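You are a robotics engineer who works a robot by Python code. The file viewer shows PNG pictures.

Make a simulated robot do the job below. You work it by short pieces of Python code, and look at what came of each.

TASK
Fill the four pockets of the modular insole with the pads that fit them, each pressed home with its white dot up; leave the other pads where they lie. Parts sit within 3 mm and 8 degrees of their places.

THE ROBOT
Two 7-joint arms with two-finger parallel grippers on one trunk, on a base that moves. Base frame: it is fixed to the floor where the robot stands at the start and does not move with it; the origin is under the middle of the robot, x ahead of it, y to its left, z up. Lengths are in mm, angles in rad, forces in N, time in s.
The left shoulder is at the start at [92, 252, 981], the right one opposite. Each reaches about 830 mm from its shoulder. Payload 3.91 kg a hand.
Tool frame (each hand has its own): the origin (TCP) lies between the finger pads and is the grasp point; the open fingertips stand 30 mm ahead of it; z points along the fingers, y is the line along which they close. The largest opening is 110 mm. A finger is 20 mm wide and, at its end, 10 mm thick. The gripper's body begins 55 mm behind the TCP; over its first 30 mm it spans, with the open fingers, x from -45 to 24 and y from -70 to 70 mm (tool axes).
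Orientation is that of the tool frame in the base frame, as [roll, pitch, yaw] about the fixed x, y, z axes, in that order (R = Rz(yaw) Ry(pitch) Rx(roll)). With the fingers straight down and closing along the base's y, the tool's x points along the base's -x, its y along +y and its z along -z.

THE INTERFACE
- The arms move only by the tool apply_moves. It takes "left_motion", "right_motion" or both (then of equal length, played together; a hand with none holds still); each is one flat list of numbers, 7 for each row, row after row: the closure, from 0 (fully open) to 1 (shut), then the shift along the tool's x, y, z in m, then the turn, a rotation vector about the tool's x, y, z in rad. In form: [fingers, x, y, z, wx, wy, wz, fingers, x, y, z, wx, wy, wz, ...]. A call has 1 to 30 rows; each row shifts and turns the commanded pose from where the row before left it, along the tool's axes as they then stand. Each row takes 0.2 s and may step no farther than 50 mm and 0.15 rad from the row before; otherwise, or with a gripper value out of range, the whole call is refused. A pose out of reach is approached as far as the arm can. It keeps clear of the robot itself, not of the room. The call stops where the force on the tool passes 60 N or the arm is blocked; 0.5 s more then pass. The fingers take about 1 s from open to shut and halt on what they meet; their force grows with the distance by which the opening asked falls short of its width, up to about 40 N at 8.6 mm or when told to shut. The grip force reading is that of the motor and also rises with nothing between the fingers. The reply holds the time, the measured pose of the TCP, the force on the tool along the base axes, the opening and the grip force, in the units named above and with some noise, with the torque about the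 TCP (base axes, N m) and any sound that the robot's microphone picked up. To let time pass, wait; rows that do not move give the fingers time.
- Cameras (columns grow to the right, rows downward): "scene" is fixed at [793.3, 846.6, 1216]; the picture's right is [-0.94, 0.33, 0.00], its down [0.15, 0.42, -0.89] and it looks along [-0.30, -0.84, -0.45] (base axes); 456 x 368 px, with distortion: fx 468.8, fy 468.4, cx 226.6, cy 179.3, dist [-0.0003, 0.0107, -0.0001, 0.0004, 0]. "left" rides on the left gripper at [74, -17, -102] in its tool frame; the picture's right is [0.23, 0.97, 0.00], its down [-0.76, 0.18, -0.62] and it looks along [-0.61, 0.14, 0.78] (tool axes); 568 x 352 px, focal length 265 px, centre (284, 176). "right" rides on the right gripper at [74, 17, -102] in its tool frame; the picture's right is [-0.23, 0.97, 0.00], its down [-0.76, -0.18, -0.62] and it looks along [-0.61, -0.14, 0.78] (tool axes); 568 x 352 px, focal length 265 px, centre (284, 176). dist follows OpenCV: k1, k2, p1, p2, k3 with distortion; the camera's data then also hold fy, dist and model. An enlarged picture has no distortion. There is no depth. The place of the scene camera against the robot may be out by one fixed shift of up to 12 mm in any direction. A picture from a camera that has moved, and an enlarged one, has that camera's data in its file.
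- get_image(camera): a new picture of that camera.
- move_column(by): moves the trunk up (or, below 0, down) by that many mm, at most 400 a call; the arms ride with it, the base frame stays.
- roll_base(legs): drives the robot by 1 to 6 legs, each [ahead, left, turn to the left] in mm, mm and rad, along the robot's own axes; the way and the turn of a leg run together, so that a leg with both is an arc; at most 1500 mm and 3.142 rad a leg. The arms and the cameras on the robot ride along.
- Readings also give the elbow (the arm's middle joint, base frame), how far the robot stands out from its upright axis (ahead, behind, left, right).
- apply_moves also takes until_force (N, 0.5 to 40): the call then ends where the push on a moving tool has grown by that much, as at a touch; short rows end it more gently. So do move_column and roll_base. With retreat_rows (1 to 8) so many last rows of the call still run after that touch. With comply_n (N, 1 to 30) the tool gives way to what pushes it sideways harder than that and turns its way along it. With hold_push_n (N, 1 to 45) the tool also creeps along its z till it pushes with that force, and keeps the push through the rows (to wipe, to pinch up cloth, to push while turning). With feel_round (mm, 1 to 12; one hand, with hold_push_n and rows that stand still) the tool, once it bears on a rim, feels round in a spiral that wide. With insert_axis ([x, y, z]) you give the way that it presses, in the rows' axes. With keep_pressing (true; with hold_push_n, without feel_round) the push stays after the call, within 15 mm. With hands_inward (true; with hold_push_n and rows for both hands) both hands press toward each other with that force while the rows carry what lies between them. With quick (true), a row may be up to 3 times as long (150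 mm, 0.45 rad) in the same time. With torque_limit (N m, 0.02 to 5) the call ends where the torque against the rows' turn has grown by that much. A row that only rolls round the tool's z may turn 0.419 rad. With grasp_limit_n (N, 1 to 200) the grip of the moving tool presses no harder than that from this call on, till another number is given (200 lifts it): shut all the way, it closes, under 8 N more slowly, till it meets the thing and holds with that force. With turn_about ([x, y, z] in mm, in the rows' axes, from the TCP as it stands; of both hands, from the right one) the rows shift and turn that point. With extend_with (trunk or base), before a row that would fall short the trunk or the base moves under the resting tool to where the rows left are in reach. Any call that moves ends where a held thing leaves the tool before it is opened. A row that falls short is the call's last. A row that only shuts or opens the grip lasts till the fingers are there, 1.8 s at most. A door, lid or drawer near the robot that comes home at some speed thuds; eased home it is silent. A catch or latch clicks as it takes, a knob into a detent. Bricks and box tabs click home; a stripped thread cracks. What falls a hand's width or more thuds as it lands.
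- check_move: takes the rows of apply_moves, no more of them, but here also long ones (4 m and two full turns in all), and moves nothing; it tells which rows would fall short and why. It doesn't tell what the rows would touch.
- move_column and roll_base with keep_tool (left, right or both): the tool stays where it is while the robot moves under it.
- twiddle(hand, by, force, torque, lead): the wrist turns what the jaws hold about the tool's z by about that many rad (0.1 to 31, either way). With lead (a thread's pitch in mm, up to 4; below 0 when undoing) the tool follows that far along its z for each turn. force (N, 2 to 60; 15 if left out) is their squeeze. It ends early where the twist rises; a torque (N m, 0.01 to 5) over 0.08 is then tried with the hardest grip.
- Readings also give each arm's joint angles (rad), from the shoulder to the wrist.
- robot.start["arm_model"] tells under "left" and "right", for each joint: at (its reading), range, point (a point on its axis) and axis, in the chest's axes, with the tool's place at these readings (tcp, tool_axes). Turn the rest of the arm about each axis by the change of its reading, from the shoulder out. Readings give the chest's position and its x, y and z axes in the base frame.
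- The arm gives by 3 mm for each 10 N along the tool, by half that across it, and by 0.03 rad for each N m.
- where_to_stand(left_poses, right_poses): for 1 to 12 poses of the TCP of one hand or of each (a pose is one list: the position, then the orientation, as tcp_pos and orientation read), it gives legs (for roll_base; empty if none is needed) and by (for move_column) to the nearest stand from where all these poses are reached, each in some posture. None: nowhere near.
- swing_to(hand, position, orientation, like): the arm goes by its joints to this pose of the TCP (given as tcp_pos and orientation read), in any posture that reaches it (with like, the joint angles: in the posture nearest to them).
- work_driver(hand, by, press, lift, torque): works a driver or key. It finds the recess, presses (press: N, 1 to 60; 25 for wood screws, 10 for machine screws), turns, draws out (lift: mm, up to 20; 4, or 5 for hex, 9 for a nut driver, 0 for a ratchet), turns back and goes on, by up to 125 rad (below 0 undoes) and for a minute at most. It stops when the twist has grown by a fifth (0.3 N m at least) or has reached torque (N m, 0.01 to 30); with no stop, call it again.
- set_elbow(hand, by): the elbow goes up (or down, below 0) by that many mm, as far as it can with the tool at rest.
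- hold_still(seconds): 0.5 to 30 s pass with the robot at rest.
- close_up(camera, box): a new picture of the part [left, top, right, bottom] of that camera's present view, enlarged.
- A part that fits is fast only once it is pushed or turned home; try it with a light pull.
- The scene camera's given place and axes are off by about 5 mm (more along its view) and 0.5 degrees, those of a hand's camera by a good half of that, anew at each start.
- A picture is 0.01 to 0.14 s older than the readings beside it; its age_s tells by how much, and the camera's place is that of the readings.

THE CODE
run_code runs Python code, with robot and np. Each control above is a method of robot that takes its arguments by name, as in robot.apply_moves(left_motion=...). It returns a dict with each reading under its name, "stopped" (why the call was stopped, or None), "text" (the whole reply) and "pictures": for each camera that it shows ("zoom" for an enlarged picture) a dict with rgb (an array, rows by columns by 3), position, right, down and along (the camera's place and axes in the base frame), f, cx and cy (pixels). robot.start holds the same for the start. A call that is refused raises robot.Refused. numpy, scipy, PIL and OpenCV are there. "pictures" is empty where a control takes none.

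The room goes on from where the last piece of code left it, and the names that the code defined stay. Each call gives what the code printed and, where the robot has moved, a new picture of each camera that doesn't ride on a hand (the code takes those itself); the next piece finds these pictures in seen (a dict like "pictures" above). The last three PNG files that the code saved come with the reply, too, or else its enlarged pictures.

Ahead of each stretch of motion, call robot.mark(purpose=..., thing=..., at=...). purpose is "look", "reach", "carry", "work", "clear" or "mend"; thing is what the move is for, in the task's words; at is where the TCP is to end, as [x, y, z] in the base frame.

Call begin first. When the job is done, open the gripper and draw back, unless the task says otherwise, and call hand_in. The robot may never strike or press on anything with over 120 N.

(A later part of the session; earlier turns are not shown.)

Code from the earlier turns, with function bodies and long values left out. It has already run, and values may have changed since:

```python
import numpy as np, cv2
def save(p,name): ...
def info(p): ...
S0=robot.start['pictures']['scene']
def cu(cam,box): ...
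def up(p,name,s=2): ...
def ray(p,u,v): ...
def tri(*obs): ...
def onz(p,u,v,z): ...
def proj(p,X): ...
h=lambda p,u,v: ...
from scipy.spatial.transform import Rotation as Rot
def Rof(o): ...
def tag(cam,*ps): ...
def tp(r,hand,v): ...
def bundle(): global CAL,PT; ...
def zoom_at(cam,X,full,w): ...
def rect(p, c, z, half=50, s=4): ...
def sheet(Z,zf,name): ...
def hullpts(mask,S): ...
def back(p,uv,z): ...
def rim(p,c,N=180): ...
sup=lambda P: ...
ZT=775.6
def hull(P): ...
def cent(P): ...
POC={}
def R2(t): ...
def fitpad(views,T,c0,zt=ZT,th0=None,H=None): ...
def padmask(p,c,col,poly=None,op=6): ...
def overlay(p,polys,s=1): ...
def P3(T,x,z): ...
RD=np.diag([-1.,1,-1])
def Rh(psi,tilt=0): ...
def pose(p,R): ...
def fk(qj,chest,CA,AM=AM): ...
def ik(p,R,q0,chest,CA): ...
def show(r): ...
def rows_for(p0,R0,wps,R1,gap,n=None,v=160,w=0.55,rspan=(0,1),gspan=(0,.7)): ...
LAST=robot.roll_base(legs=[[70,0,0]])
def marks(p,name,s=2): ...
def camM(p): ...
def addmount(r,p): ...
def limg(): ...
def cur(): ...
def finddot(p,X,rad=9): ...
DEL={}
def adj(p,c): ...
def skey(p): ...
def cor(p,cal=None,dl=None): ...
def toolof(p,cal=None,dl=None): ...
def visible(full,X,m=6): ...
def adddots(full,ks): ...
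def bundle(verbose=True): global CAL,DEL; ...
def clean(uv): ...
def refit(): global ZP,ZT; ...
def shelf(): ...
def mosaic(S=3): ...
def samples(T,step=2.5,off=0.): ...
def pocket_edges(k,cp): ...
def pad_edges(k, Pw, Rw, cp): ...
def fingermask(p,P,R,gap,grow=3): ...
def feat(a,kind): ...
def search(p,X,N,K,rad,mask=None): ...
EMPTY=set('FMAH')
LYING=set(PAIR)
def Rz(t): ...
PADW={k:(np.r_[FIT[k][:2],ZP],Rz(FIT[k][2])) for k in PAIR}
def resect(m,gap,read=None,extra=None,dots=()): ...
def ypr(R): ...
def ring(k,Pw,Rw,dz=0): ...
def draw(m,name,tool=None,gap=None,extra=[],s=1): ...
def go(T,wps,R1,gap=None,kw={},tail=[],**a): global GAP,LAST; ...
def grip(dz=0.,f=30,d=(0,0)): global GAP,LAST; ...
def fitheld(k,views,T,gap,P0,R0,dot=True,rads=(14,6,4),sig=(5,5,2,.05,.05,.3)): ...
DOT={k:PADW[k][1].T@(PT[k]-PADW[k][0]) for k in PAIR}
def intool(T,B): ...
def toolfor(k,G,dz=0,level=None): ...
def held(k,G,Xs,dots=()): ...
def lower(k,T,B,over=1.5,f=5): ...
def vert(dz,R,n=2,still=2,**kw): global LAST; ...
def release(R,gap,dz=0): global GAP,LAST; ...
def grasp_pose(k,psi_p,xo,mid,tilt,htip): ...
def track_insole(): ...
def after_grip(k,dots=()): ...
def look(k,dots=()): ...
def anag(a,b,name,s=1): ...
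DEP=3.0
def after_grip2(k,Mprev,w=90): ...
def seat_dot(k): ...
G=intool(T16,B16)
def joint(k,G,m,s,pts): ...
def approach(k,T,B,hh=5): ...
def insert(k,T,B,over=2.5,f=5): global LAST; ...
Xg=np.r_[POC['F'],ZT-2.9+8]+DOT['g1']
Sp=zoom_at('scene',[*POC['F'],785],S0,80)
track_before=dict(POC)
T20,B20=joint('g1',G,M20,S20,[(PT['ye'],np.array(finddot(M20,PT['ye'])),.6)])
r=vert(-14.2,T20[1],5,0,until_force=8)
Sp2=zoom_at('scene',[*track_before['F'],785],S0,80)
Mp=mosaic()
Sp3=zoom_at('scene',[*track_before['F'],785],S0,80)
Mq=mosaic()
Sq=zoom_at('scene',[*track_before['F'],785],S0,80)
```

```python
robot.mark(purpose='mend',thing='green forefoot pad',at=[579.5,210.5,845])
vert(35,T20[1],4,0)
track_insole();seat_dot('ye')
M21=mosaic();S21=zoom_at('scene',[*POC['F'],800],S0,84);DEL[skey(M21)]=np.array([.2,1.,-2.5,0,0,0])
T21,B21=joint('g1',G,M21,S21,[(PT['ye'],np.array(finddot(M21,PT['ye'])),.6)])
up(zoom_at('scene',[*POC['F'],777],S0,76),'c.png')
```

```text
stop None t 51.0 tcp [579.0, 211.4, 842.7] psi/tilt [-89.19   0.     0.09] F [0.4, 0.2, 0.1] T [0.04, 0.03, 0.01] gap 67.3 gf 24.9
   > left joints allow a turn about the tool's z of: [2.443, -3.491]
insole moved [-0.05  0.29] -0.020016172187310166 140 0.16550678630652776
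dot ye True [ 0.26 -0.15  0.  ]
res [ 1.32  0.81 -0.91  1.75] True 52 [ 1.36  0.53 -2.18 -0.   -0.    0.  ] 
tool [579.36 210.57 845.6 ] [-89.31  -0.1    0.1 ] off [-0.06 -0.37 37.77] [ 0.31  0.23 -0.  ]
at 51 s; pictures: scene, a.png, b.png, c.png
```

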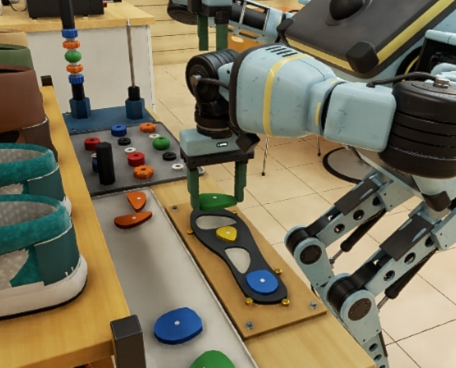

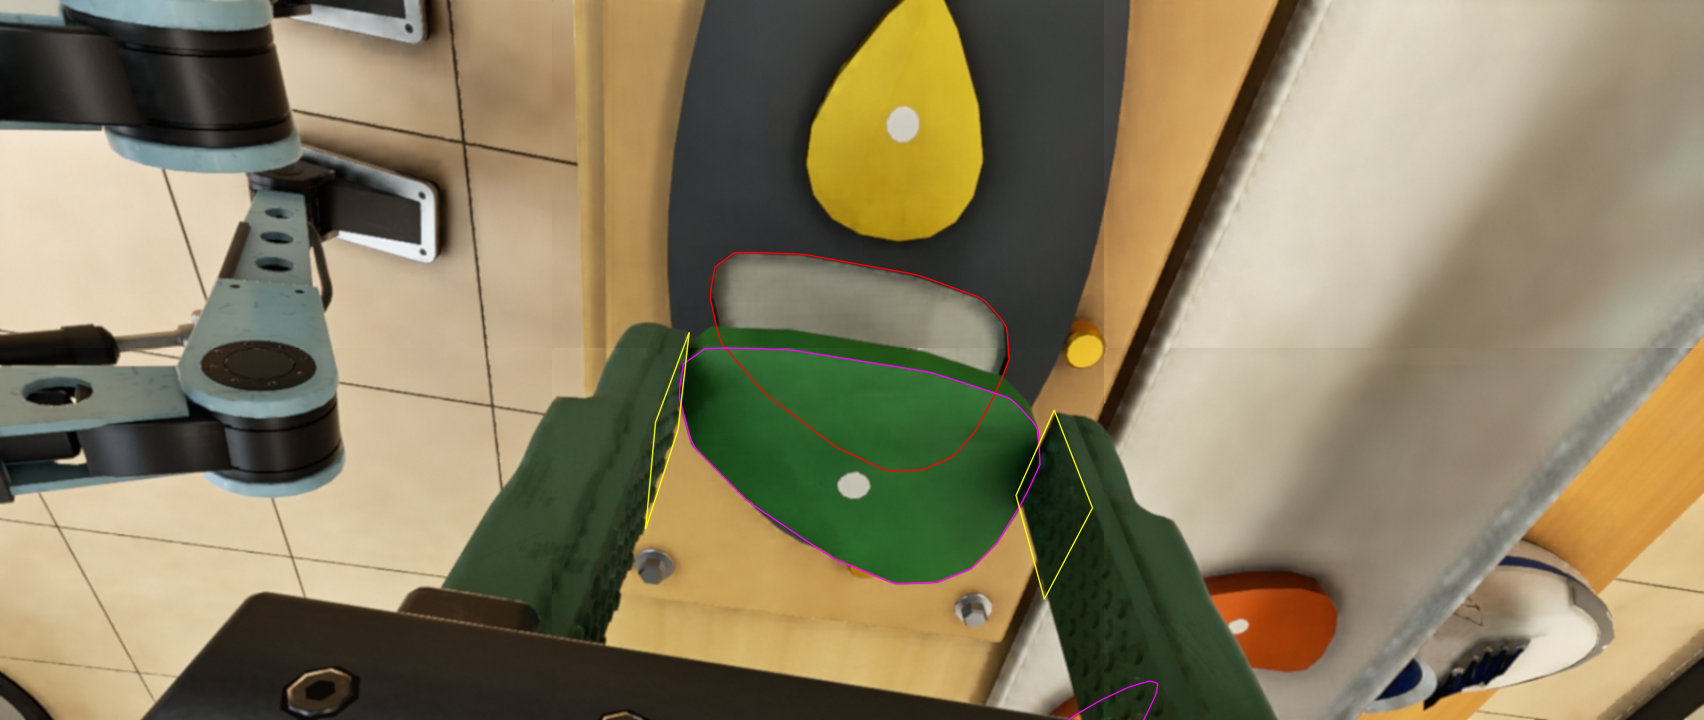

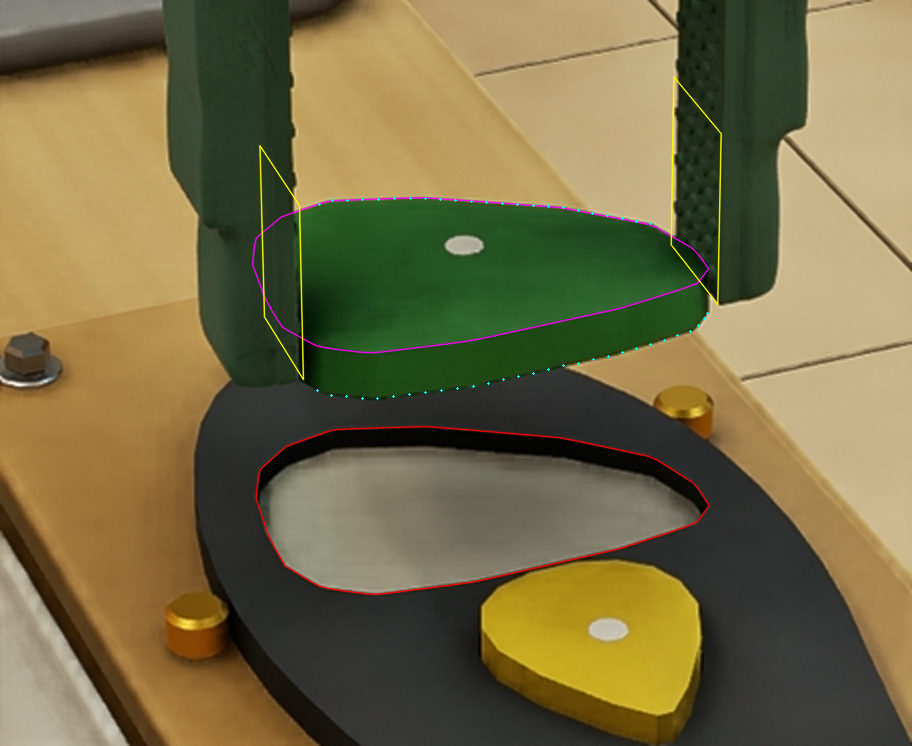

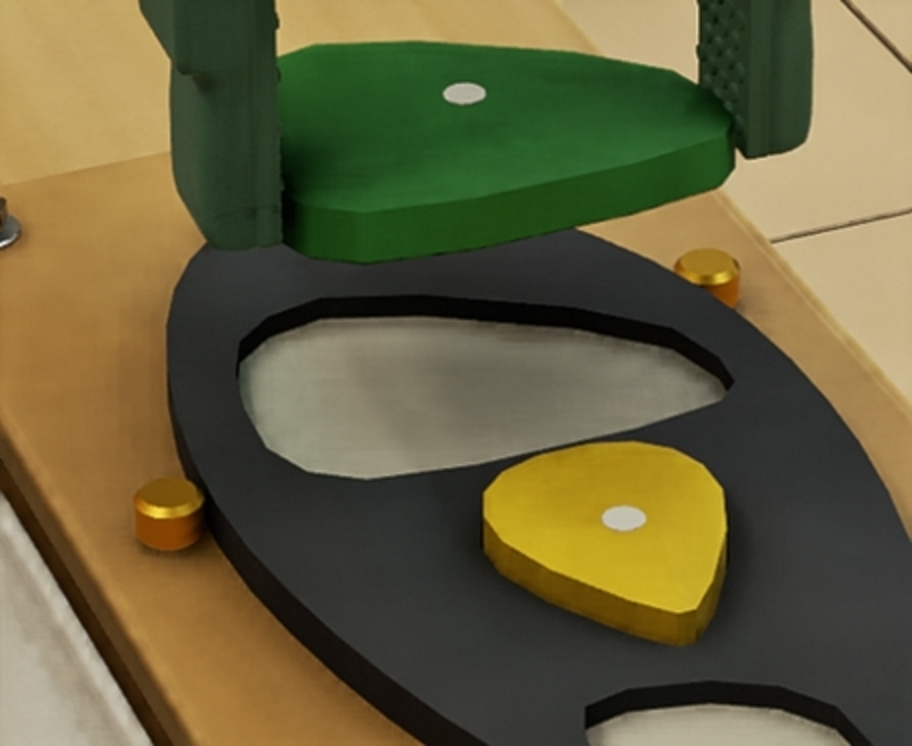

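```python
robot.mark(purpose='work',thing='green forefoot pad',at=[579.6,210.8,808])
tgt=np.r_[POC['F'],ZT-DEP+8];Rr=Rz(np.radians(-.2));P=tgt+Rr@(T21[0]-B21[0])+[.5,-.2,0]
r=go(T21,[P+[0,0,14],P+[0,0,-1.8]],Rr@T21[1],n=10,rspan=(0,.4),kw=dict(until_force=8))
if LAST['left_tcp_pos'][2]<807 and not LAST['stopped']:
    vert(-4.5,T21[1],3,1)
Mp=mosaic();Sp4=zoom_at('scene',[*track_before['F'],785],S0,80);anag(Sp3,Sp4,'a.png',2)
```

```text
10 rows
stop None t 53.2 tcp [578.9, 211.8, 804.5] psi/tilt [-89.82   0.06   0.03] F [0.9, 0.1, 2.9] T [0.0, 0.11, 0.01] gap 67.3 gf 25.5
   > left joints allow a turn about the tool's z of: [2.443, -3.491]
stop None t 54.1 tcp [579.0, 211.8, 804.4] psi/tilt [-89.82   0.06  -0.03] F [-2.4, 2.1, 13.1] T [0.06, 0.2, -0.04] gap 67.3 gf 24.9
   > left joints allow a turn about the tool's z of: [2.443, -3.491]
at 54 s; pictures: scene, a.png
```

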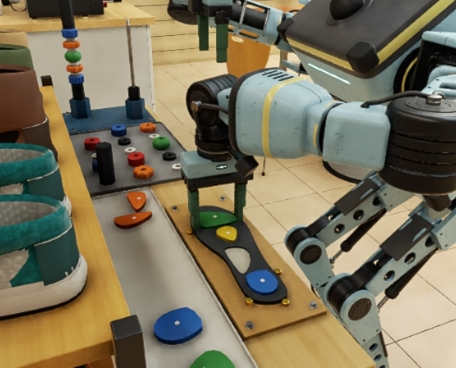

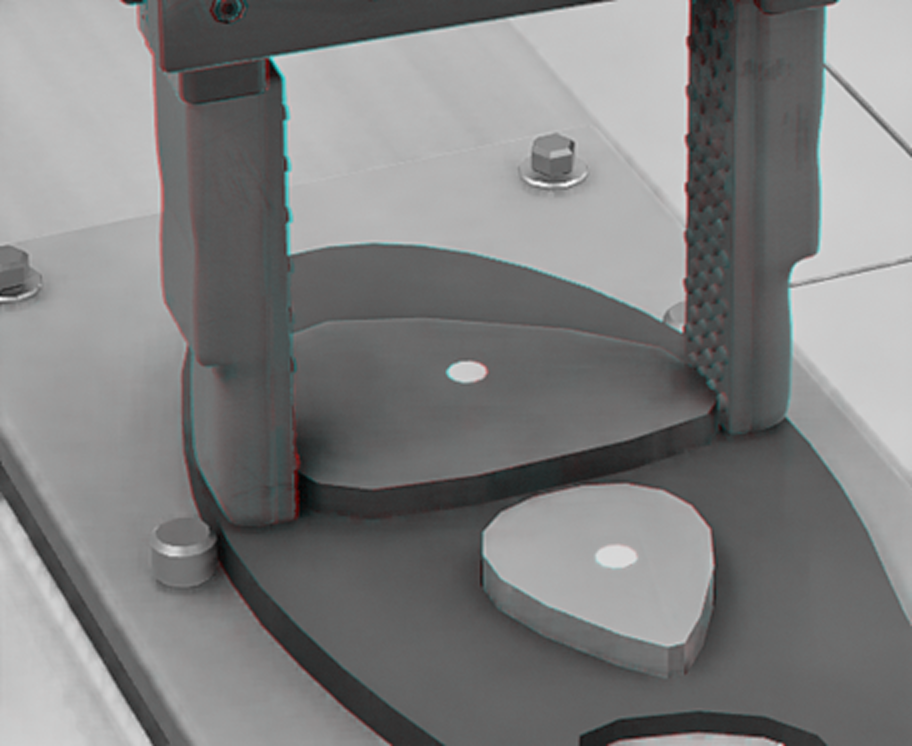

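```python
robot.mark(purpose='mend',thing='green forefoot pad',at=[579.6,210.8,809.2])
release(T21[1],74,4.5)
Mr=mosaic();Sr=zoom_at('scene',[*track_before['F'],785],S0,80);anag(Mp,Mr,'a.png');anag(Sp4,Sr,'b.png',2)
print(finddot(Sp4,Xg),finddot(Sr,Xg))
```

```text
stop None t 54.8 tcp [578.5, 211.5, 804.5] psi/tilt [-89.82   0.06   0.03] F [-1.4, -0.1, 5.3] T [0.0, 0.02, 0.03] gap 74.2 gf 0.0
   > left joints allow a turn about the tool's z of: [2.443, -3.491]
   > heard: snap
(np.float64(233.23291925465838), np.float64(186.03416149068323)) (np.float64(231.2361963190184), np.float64(186.46932515337423))
at 55 s; pictures: scene, a.png, b.png
```

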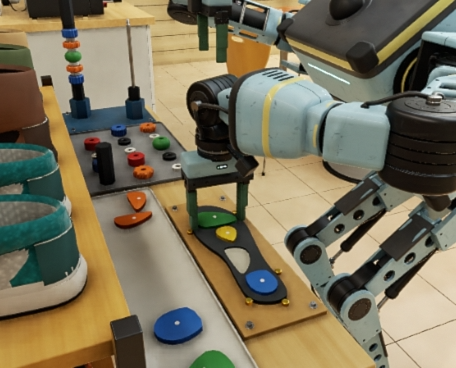

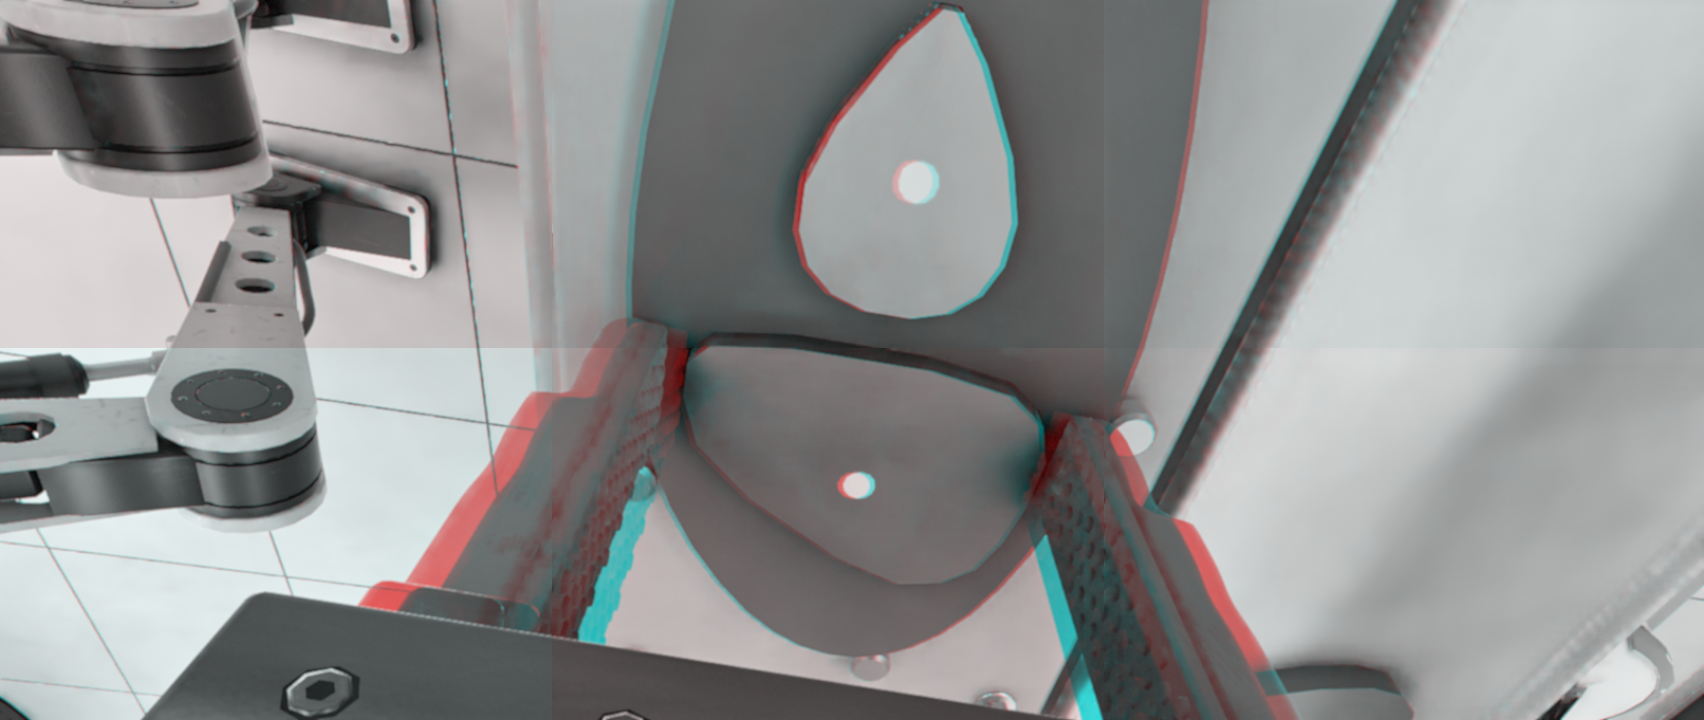

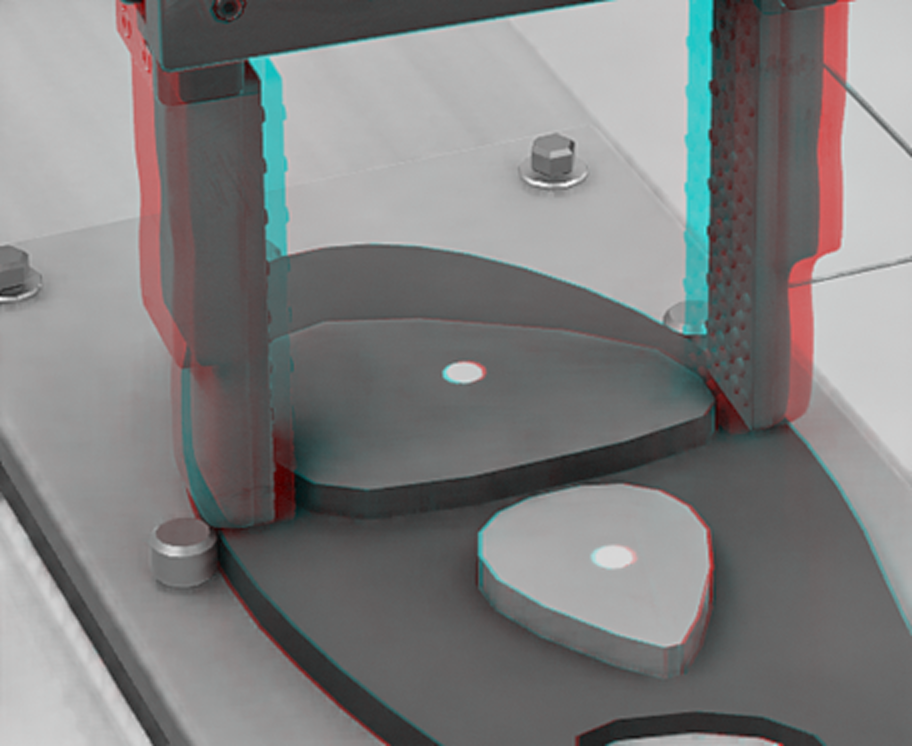

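```python
vert(3.2,T21[1],1,0)
grip(0,28)
robot.mark(purpose='work',thing='green forefoot pad',at=[579.6,210.8,809.2])
vert(-5,T21[1],2,0)
Mp=mosaic();Sp=zoom_at('scene',[*track_before['F'],785],S0,80)
vert(6.8,T21[1],3,0)
Mq=mosaic();Sq=zoom_at('scene',[*track_before['F'],785],S0,80);anag(Mp,Mq,'a.png');anag(Sp,Sq,'b.png',2);anag(Sr,Sp,'c.png',2)
```

```text
stop None t 55.5 tcp [580.0, 209.6, 806.6] psi/tilt [-89.82   0.06   0.03] F [-1.6, -0.4, 0.4] T [0.0, -0.04, -0.01] gap 74.3 gf 0.0
   > left joints allow a turn about the tool's z of: [2.443, -3.491]
stop None t 56.4 tcp [579.8, 209.7, 806.8] psi/tilt [-89.82   0.06   0.03] F [0.6, -0.6, 0.1] T [0.0, 0.01, 0.03] gap 67.2 gf 24.6
   > left joints allow a turn about the tool's z of: [2.443, -3.491]
stop None t 57.0 tcp [579.8, 209.7, 806.8] psi/tilt [-89.82  -0.06   0.03] F [-1.0, -1.3, 10.6] T [0.03, 0.11, 0.03] gap 67.2 gf 24.7
   > left joints allow a turn about the tool's z of: [2.443, -3.491]
stop None t 58.0 tcp [580.8, 210.0, 807.2] psi/tilt [-89.82  -0.06  -0.03] F [0.2, 0.1, -0.9] T [-0.01, 0.0, 0.01] gap 67.2 gf 24.9
   > left joints allow a turn about the tool's z of: [2.443, -3.491]
at 58 s; pictures: scene, a.png, b.png, c.png
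```

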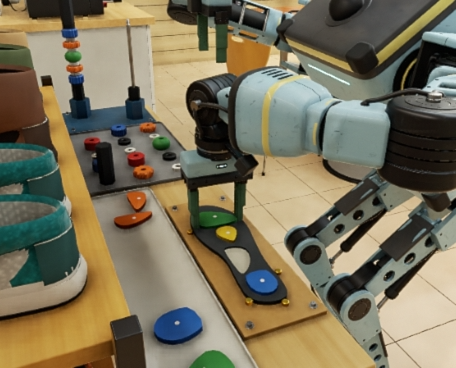

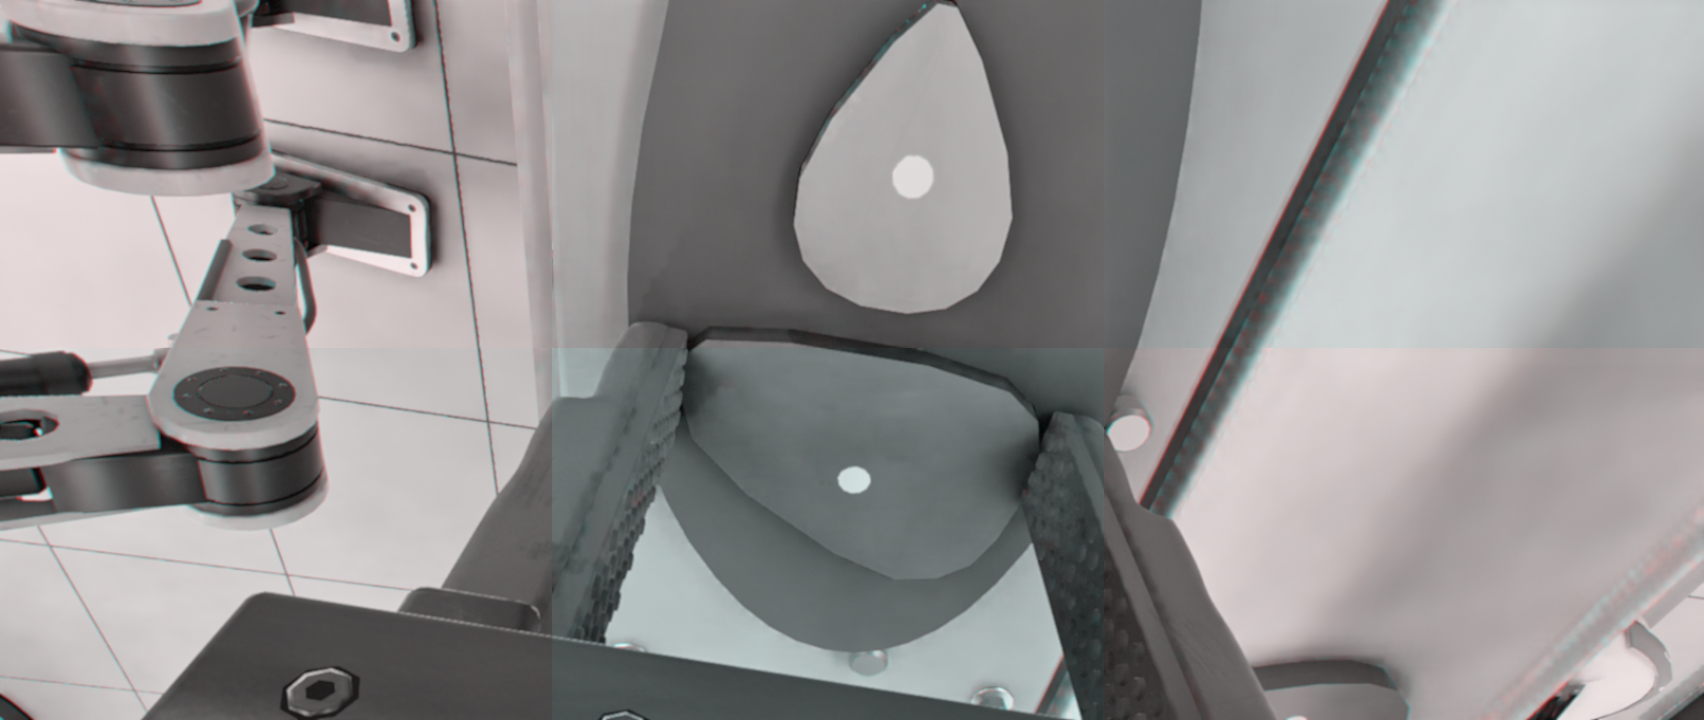

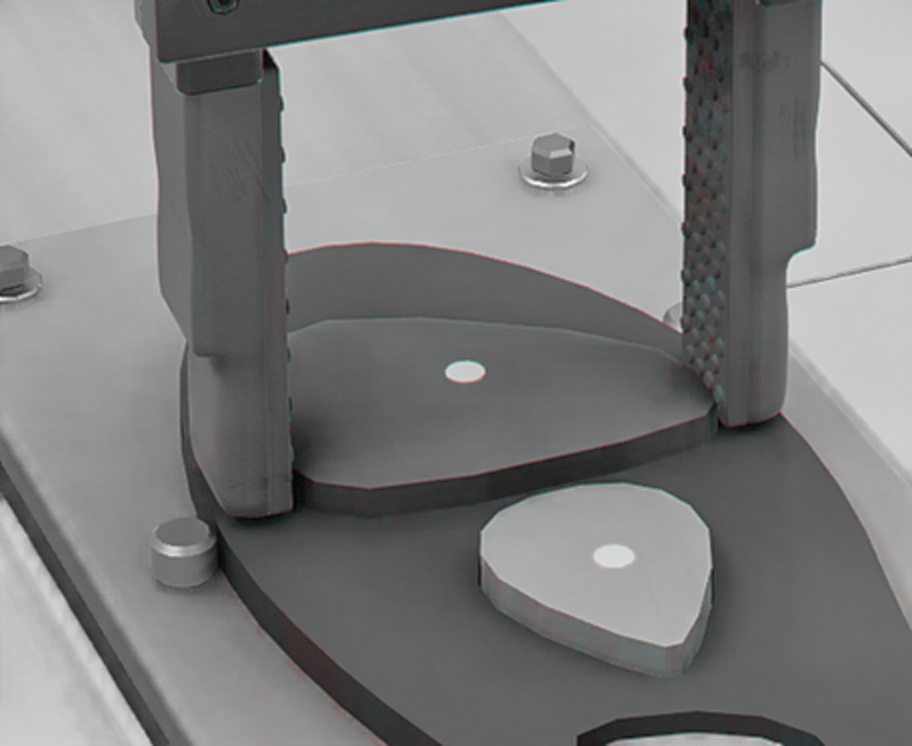

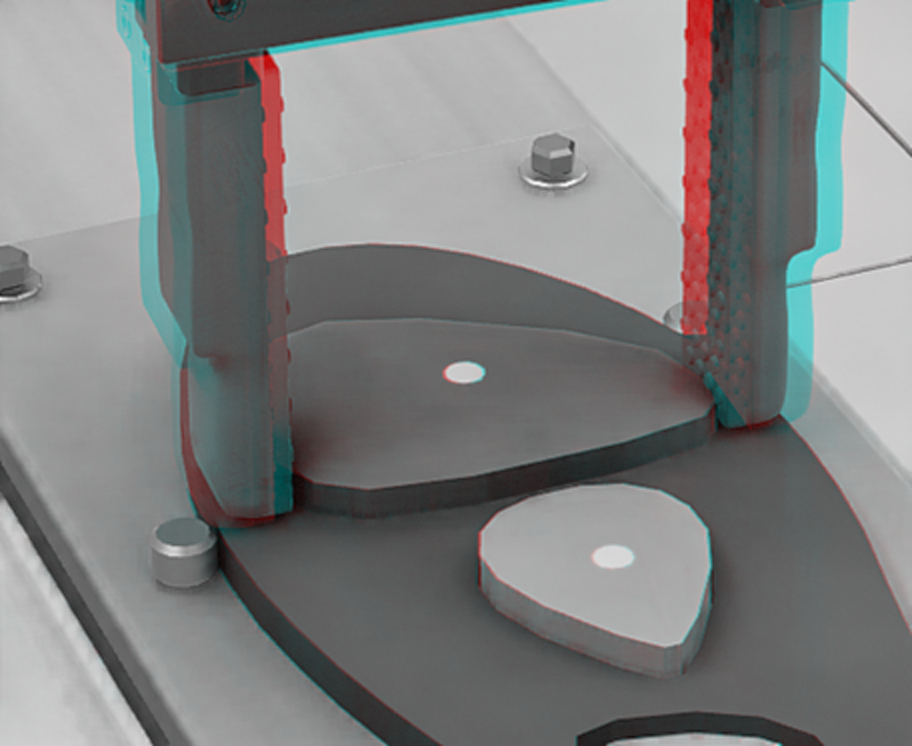

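```python
vert(1.1,T21[1],1,0)
Mq=mosaic();Sq=zoom_at('scene',[*track_before['F'],785],S0,80);anag(Mp,Mq,'a.png');anag(Sp,Sq,'b.png',2)
```

```text
stop None t 58.3 tcp [579.9, 210.5, 806.1] psi/tilt [-89.82  -0.06   0.03] F [0.2, -0.4, -1.4] T [-0.06, 0.01, -0.01] gap 67.2 gf 24.8
   > left joints allow a turn about the tool's z of: [2.443, -3.491]
at 58 s; pictures: scene, a.png, b.png
```

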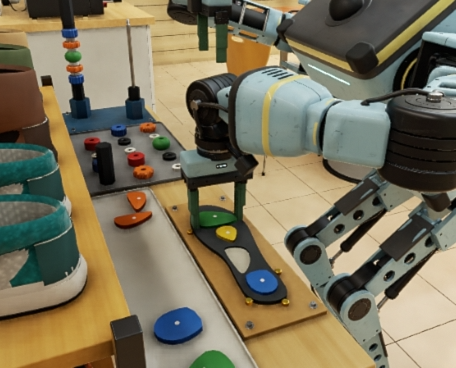

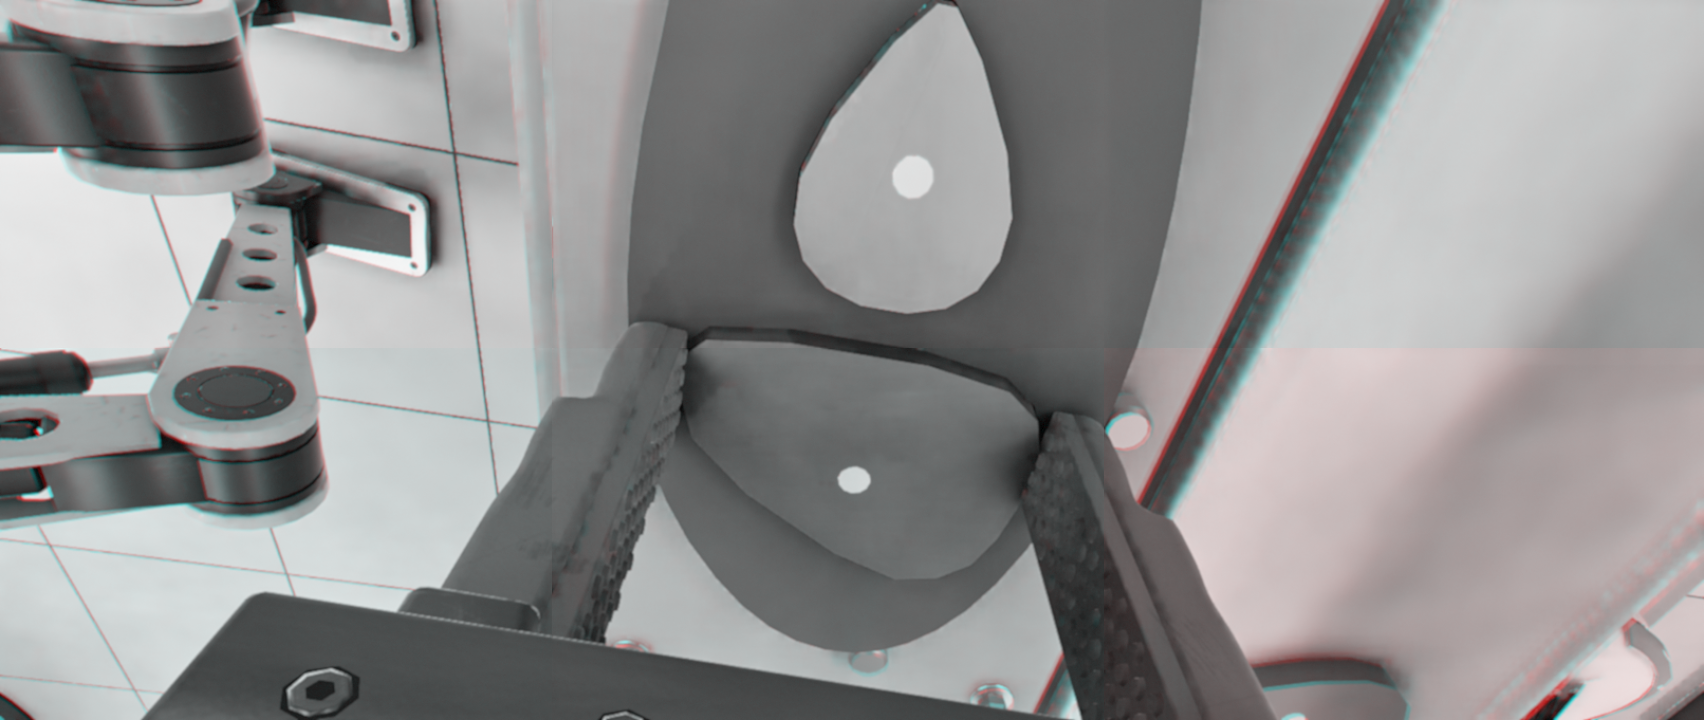

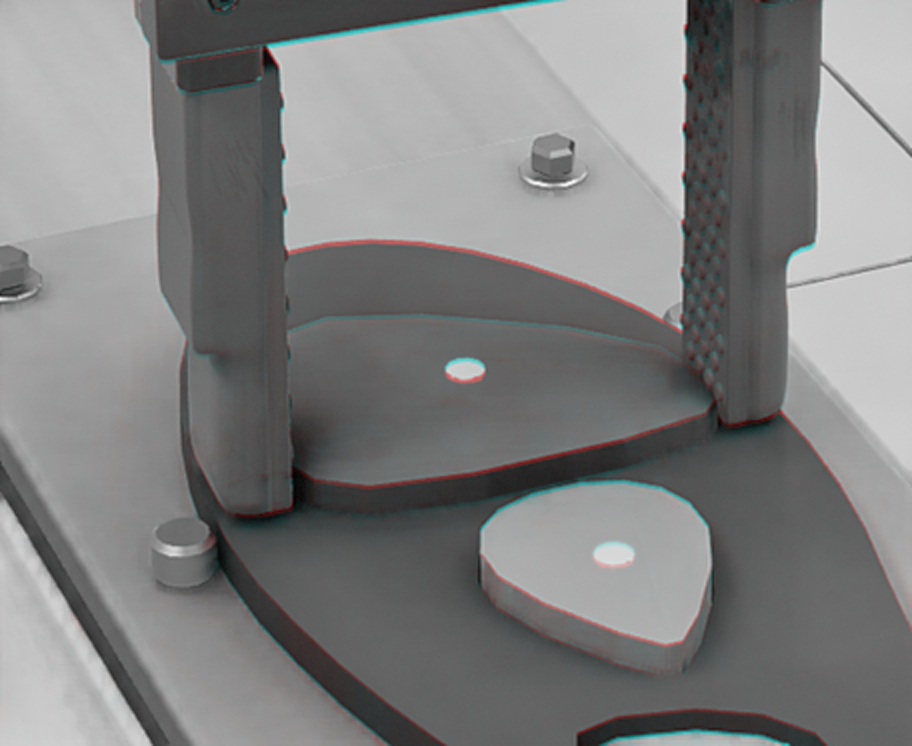

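```python
PO,RO=grasp_pose('or1',-88,9,-2.4,0,5.0);print(PO,ypr(RO))
robot.mark(purpose='clear',thing='green forefoot pad',at=[580,210,832])
release(T21[1],77,-1.5)
EMPTY.discard('F')
Tn=(np.array([579.7,210.6,810.2]),Rh(-89.9))
robot.mark(purpose='reach',thing='orange arch pad',at=[float(v) for v in PO])
go(Tn,[Tn[0]+[1,-1,20],[640,135,843],PO+[0,0,19]],RO,gap=47,rspan=(.12,.9),gspan=(.3,.8))
track_insole()
M22=mosaic();T22=resect(M22,47,dots=['or1','or']);draw(M22,'a.png',T22,47.5)
S22=zoom_at('scene',[694,77,790],S0,80);draw(S22,'b.png',T22,47.5,s=2)
```

```text
[692.76  67.85 802.03] [-84.75   0.     0.  ]
stop None t 59.0 tcp [579.8, 209.7, 807.2] psi/tilt [-89.82  -0.06   0.03] F [-0.1, -1.4, 0.5] T [0.0, 0.0, 0.0] gap 77.4 gf 0.0
   > left joints allow a turn about the tool's z of: [2.443, -3.491]
9 rows
stop None t 61.3 tcp [696.6, 69.6, 818.6] psi/tilt [-84.43  -0.17   0.21] F [0.1, 0.1, -0.3] T [0.03, 0.01, -0.02] gap 48.0 gf 0.1
   > left joints allow a turn about the tool's z of: [2.443, -3.491]
insole moved [0.47 0.06] 0.0004031927116513223 66 0.180590550809001
resect n 69 1 med 0.31 {'o': -0.14} d [-0.2   0.55 -2.26] [-0.01 -0.02  0.01] 
 tool [694.34  70.07 820.18] [-84.38  -0.1    0.15]
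at 61 s; pictures: scene, a.png, b.png
```

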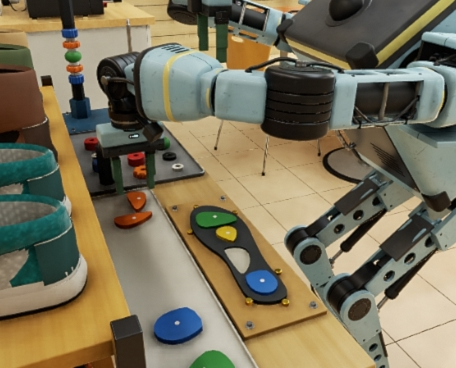

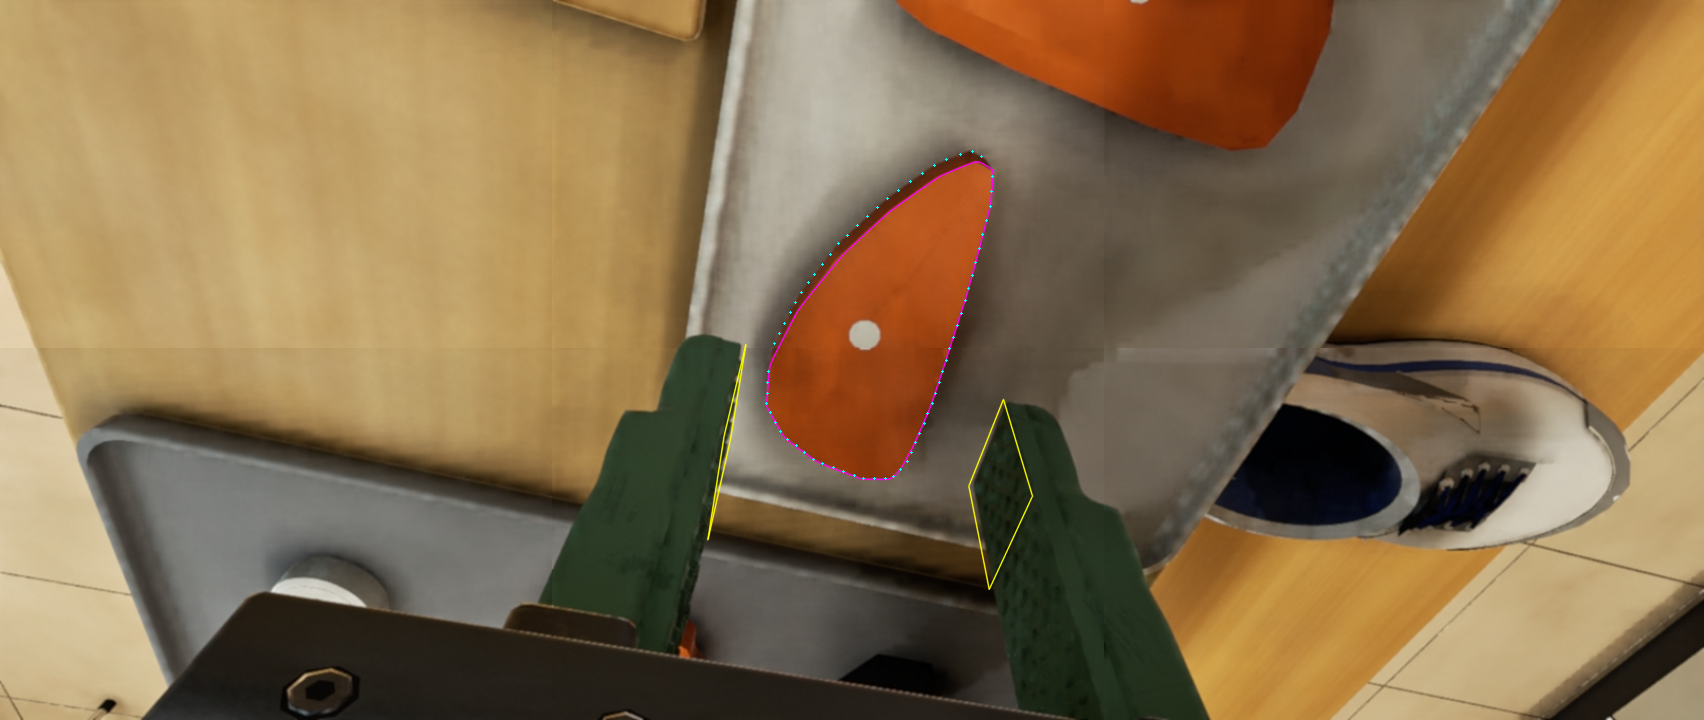

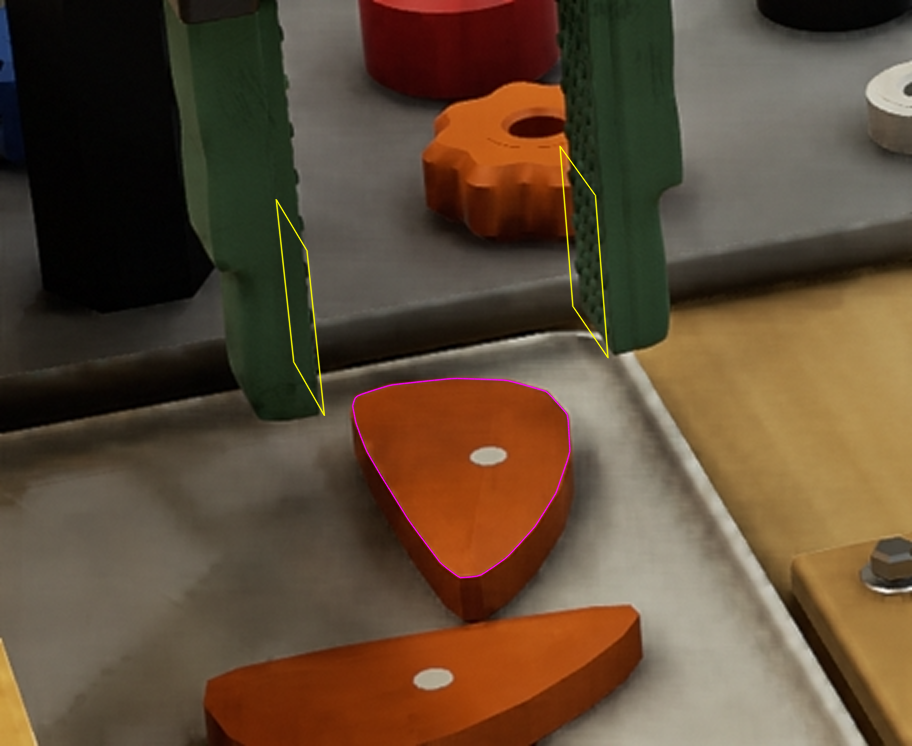

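```python
go(T22,[PO+[.3,.3,8],PO+[.3,.3,-.3]],RO,n=5,rspan=(0,.6))
M23=mosaic();T23=resect(M23,47,dots=['or1']);draw(M23,'a.png',T23,48.3);print(T23[0]-PO)
S23=zoom_at('scene',[694,77,780],S0,76);draw(S23,'b.png',T23,48.3,s=3)
```

```text
5 rows
stop None t 62.5 tcp [692.8, 66.6, 799.6] psi/tilt [-84.83   0.11  -0.21] F [-0.9, -0.8, 0.7] T [-0.01, -0.01, 0.01] gap 48.0 gf 0.1
   > left joints allow a turn about the tool's z of: [2.443, -3.491]
resect n 66 1 med 0.38 {'o': -0.11} d [-0.04 -0.45 -1.43] [-0.01 -0.01  0.01] 
 tool [691.18  67.39 802.43] [-84.93   0.09  -0.32]
[-1.58 -0.46  0.41]
at 63 s; pictures: scene, a.png, b.png
```

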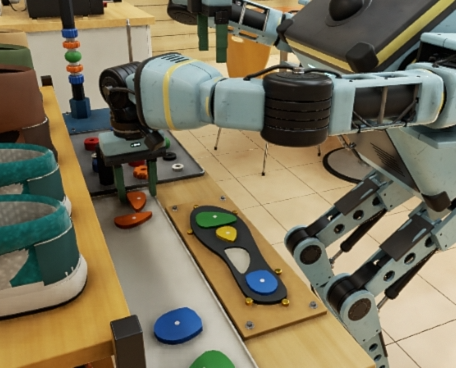

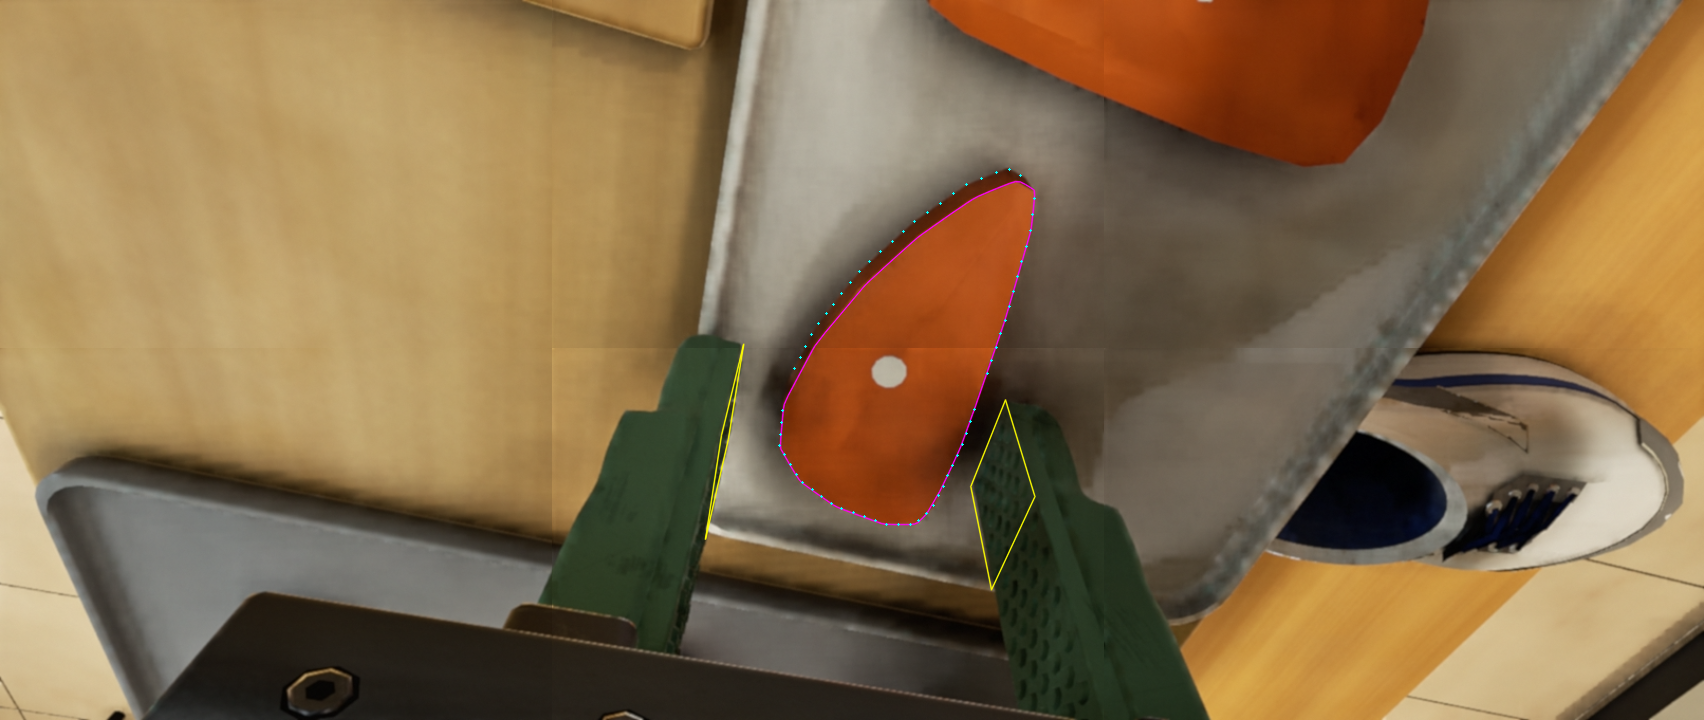

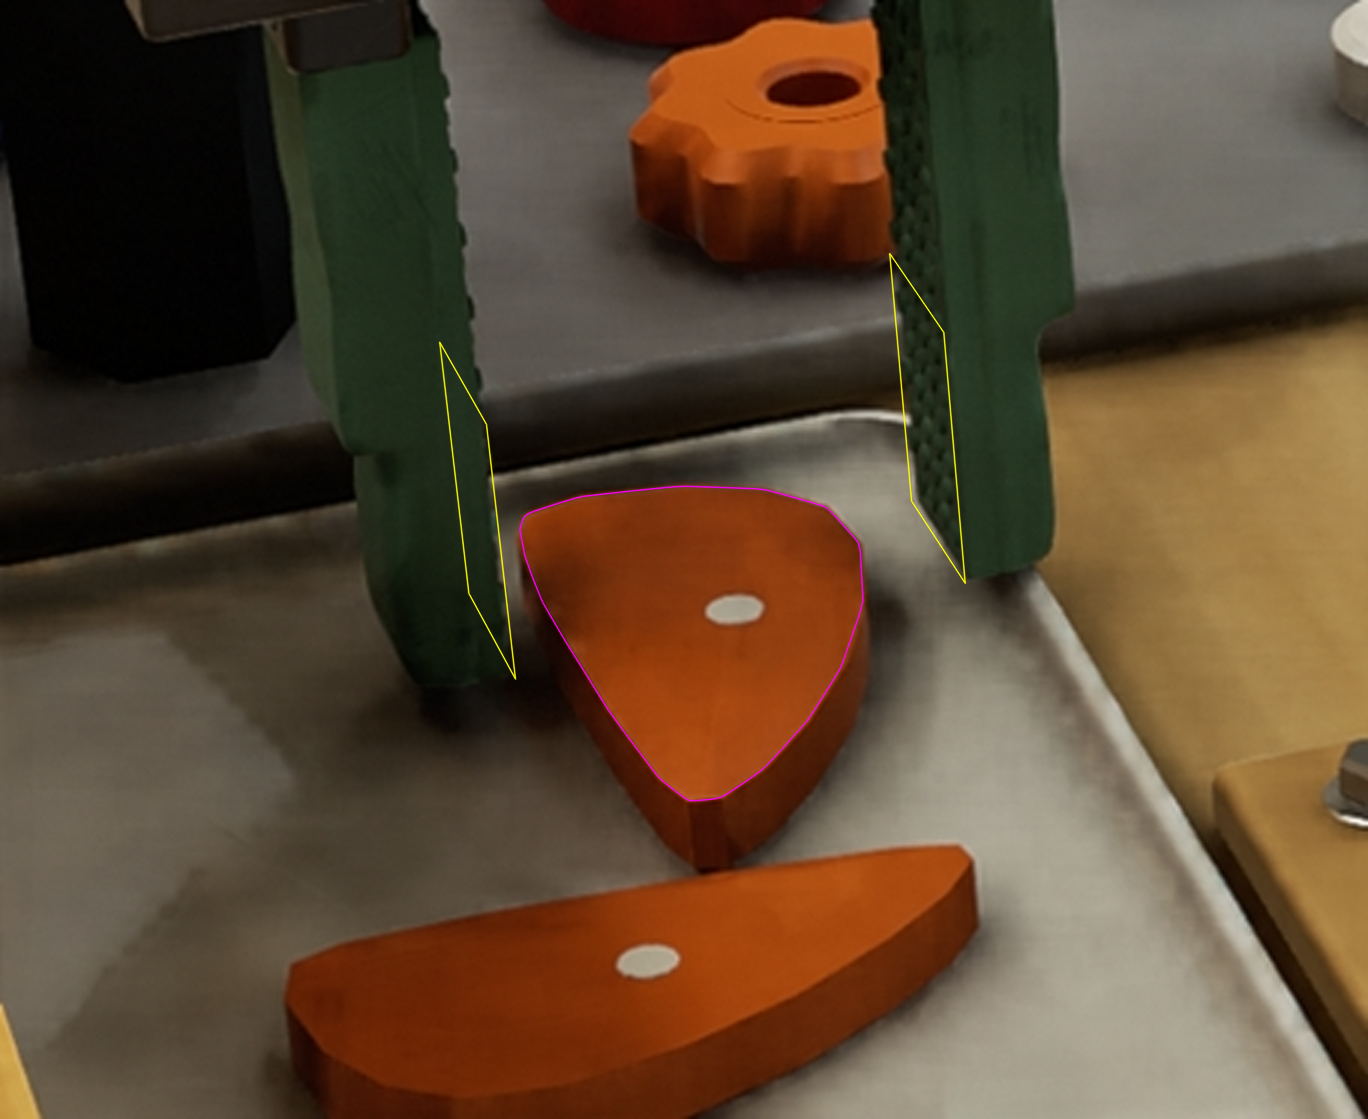

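```python
grip(.7,28,(0,1.0))
LYING.discard('or1')
M24=mosaic();S24=zoom_at('scene',[694,77,780],S0,76);g=LAST['left_finger_gap']
B24=fitheld('or1',[S24],(T23[0]+[1,0,-.5],T23[1]),g,*PADW['or1'],sig=(5,5,.01,.0005,.0005,.3))
PADW['or1']=B24;PT['or1']=B24[0]+B24[1]@DOT['or1'];LYING.add('or1');T24=resect(M24,g,dots=['or1']);LYING.discard('or1')
G=intool(T24,B24);print(G[0],Rot.from_matrix(RD@G[1]).as_euler('ZYX',degrees=True))
e=[(ring('or1',*B24),(255,0,255))];draw(M24,'a.png',T24,g,e);draw(S24,'b.png',T24,g,e,s=2)
```

```text
stop None t 63.2 tcp [694.7, 66.9, 798.5] psi/tilt [-84.83   0.11  -0.21] F [0.9, 0.8, -0.3] T [0.01, -0.01, 0.01] gap 33.2 gf 23.1
   > left joints allow a turn about the tool's z of: [2.443, -3.491]
pad or1 [694.15  77.21 775.03] [ 2.97  0.   -0.01] n [(48, True)] med 0.21
  in tool [ 9.56  2.98 26.9 ] [87.9  -0.32 -0.09]
resect n 51 1 med 0.34 {'o': -0.06} d [ 0.29 -1.4  -2.46] [-0.01 -0.01  0.01] 
 tool [692.64  67.85 801.73] [-84.98   0.12  -0.23]
[ 9.13  2.44 26.72] [87.95 -0.24 -0.12]
at 63 s; pictures: scene, a.png, b.png
```

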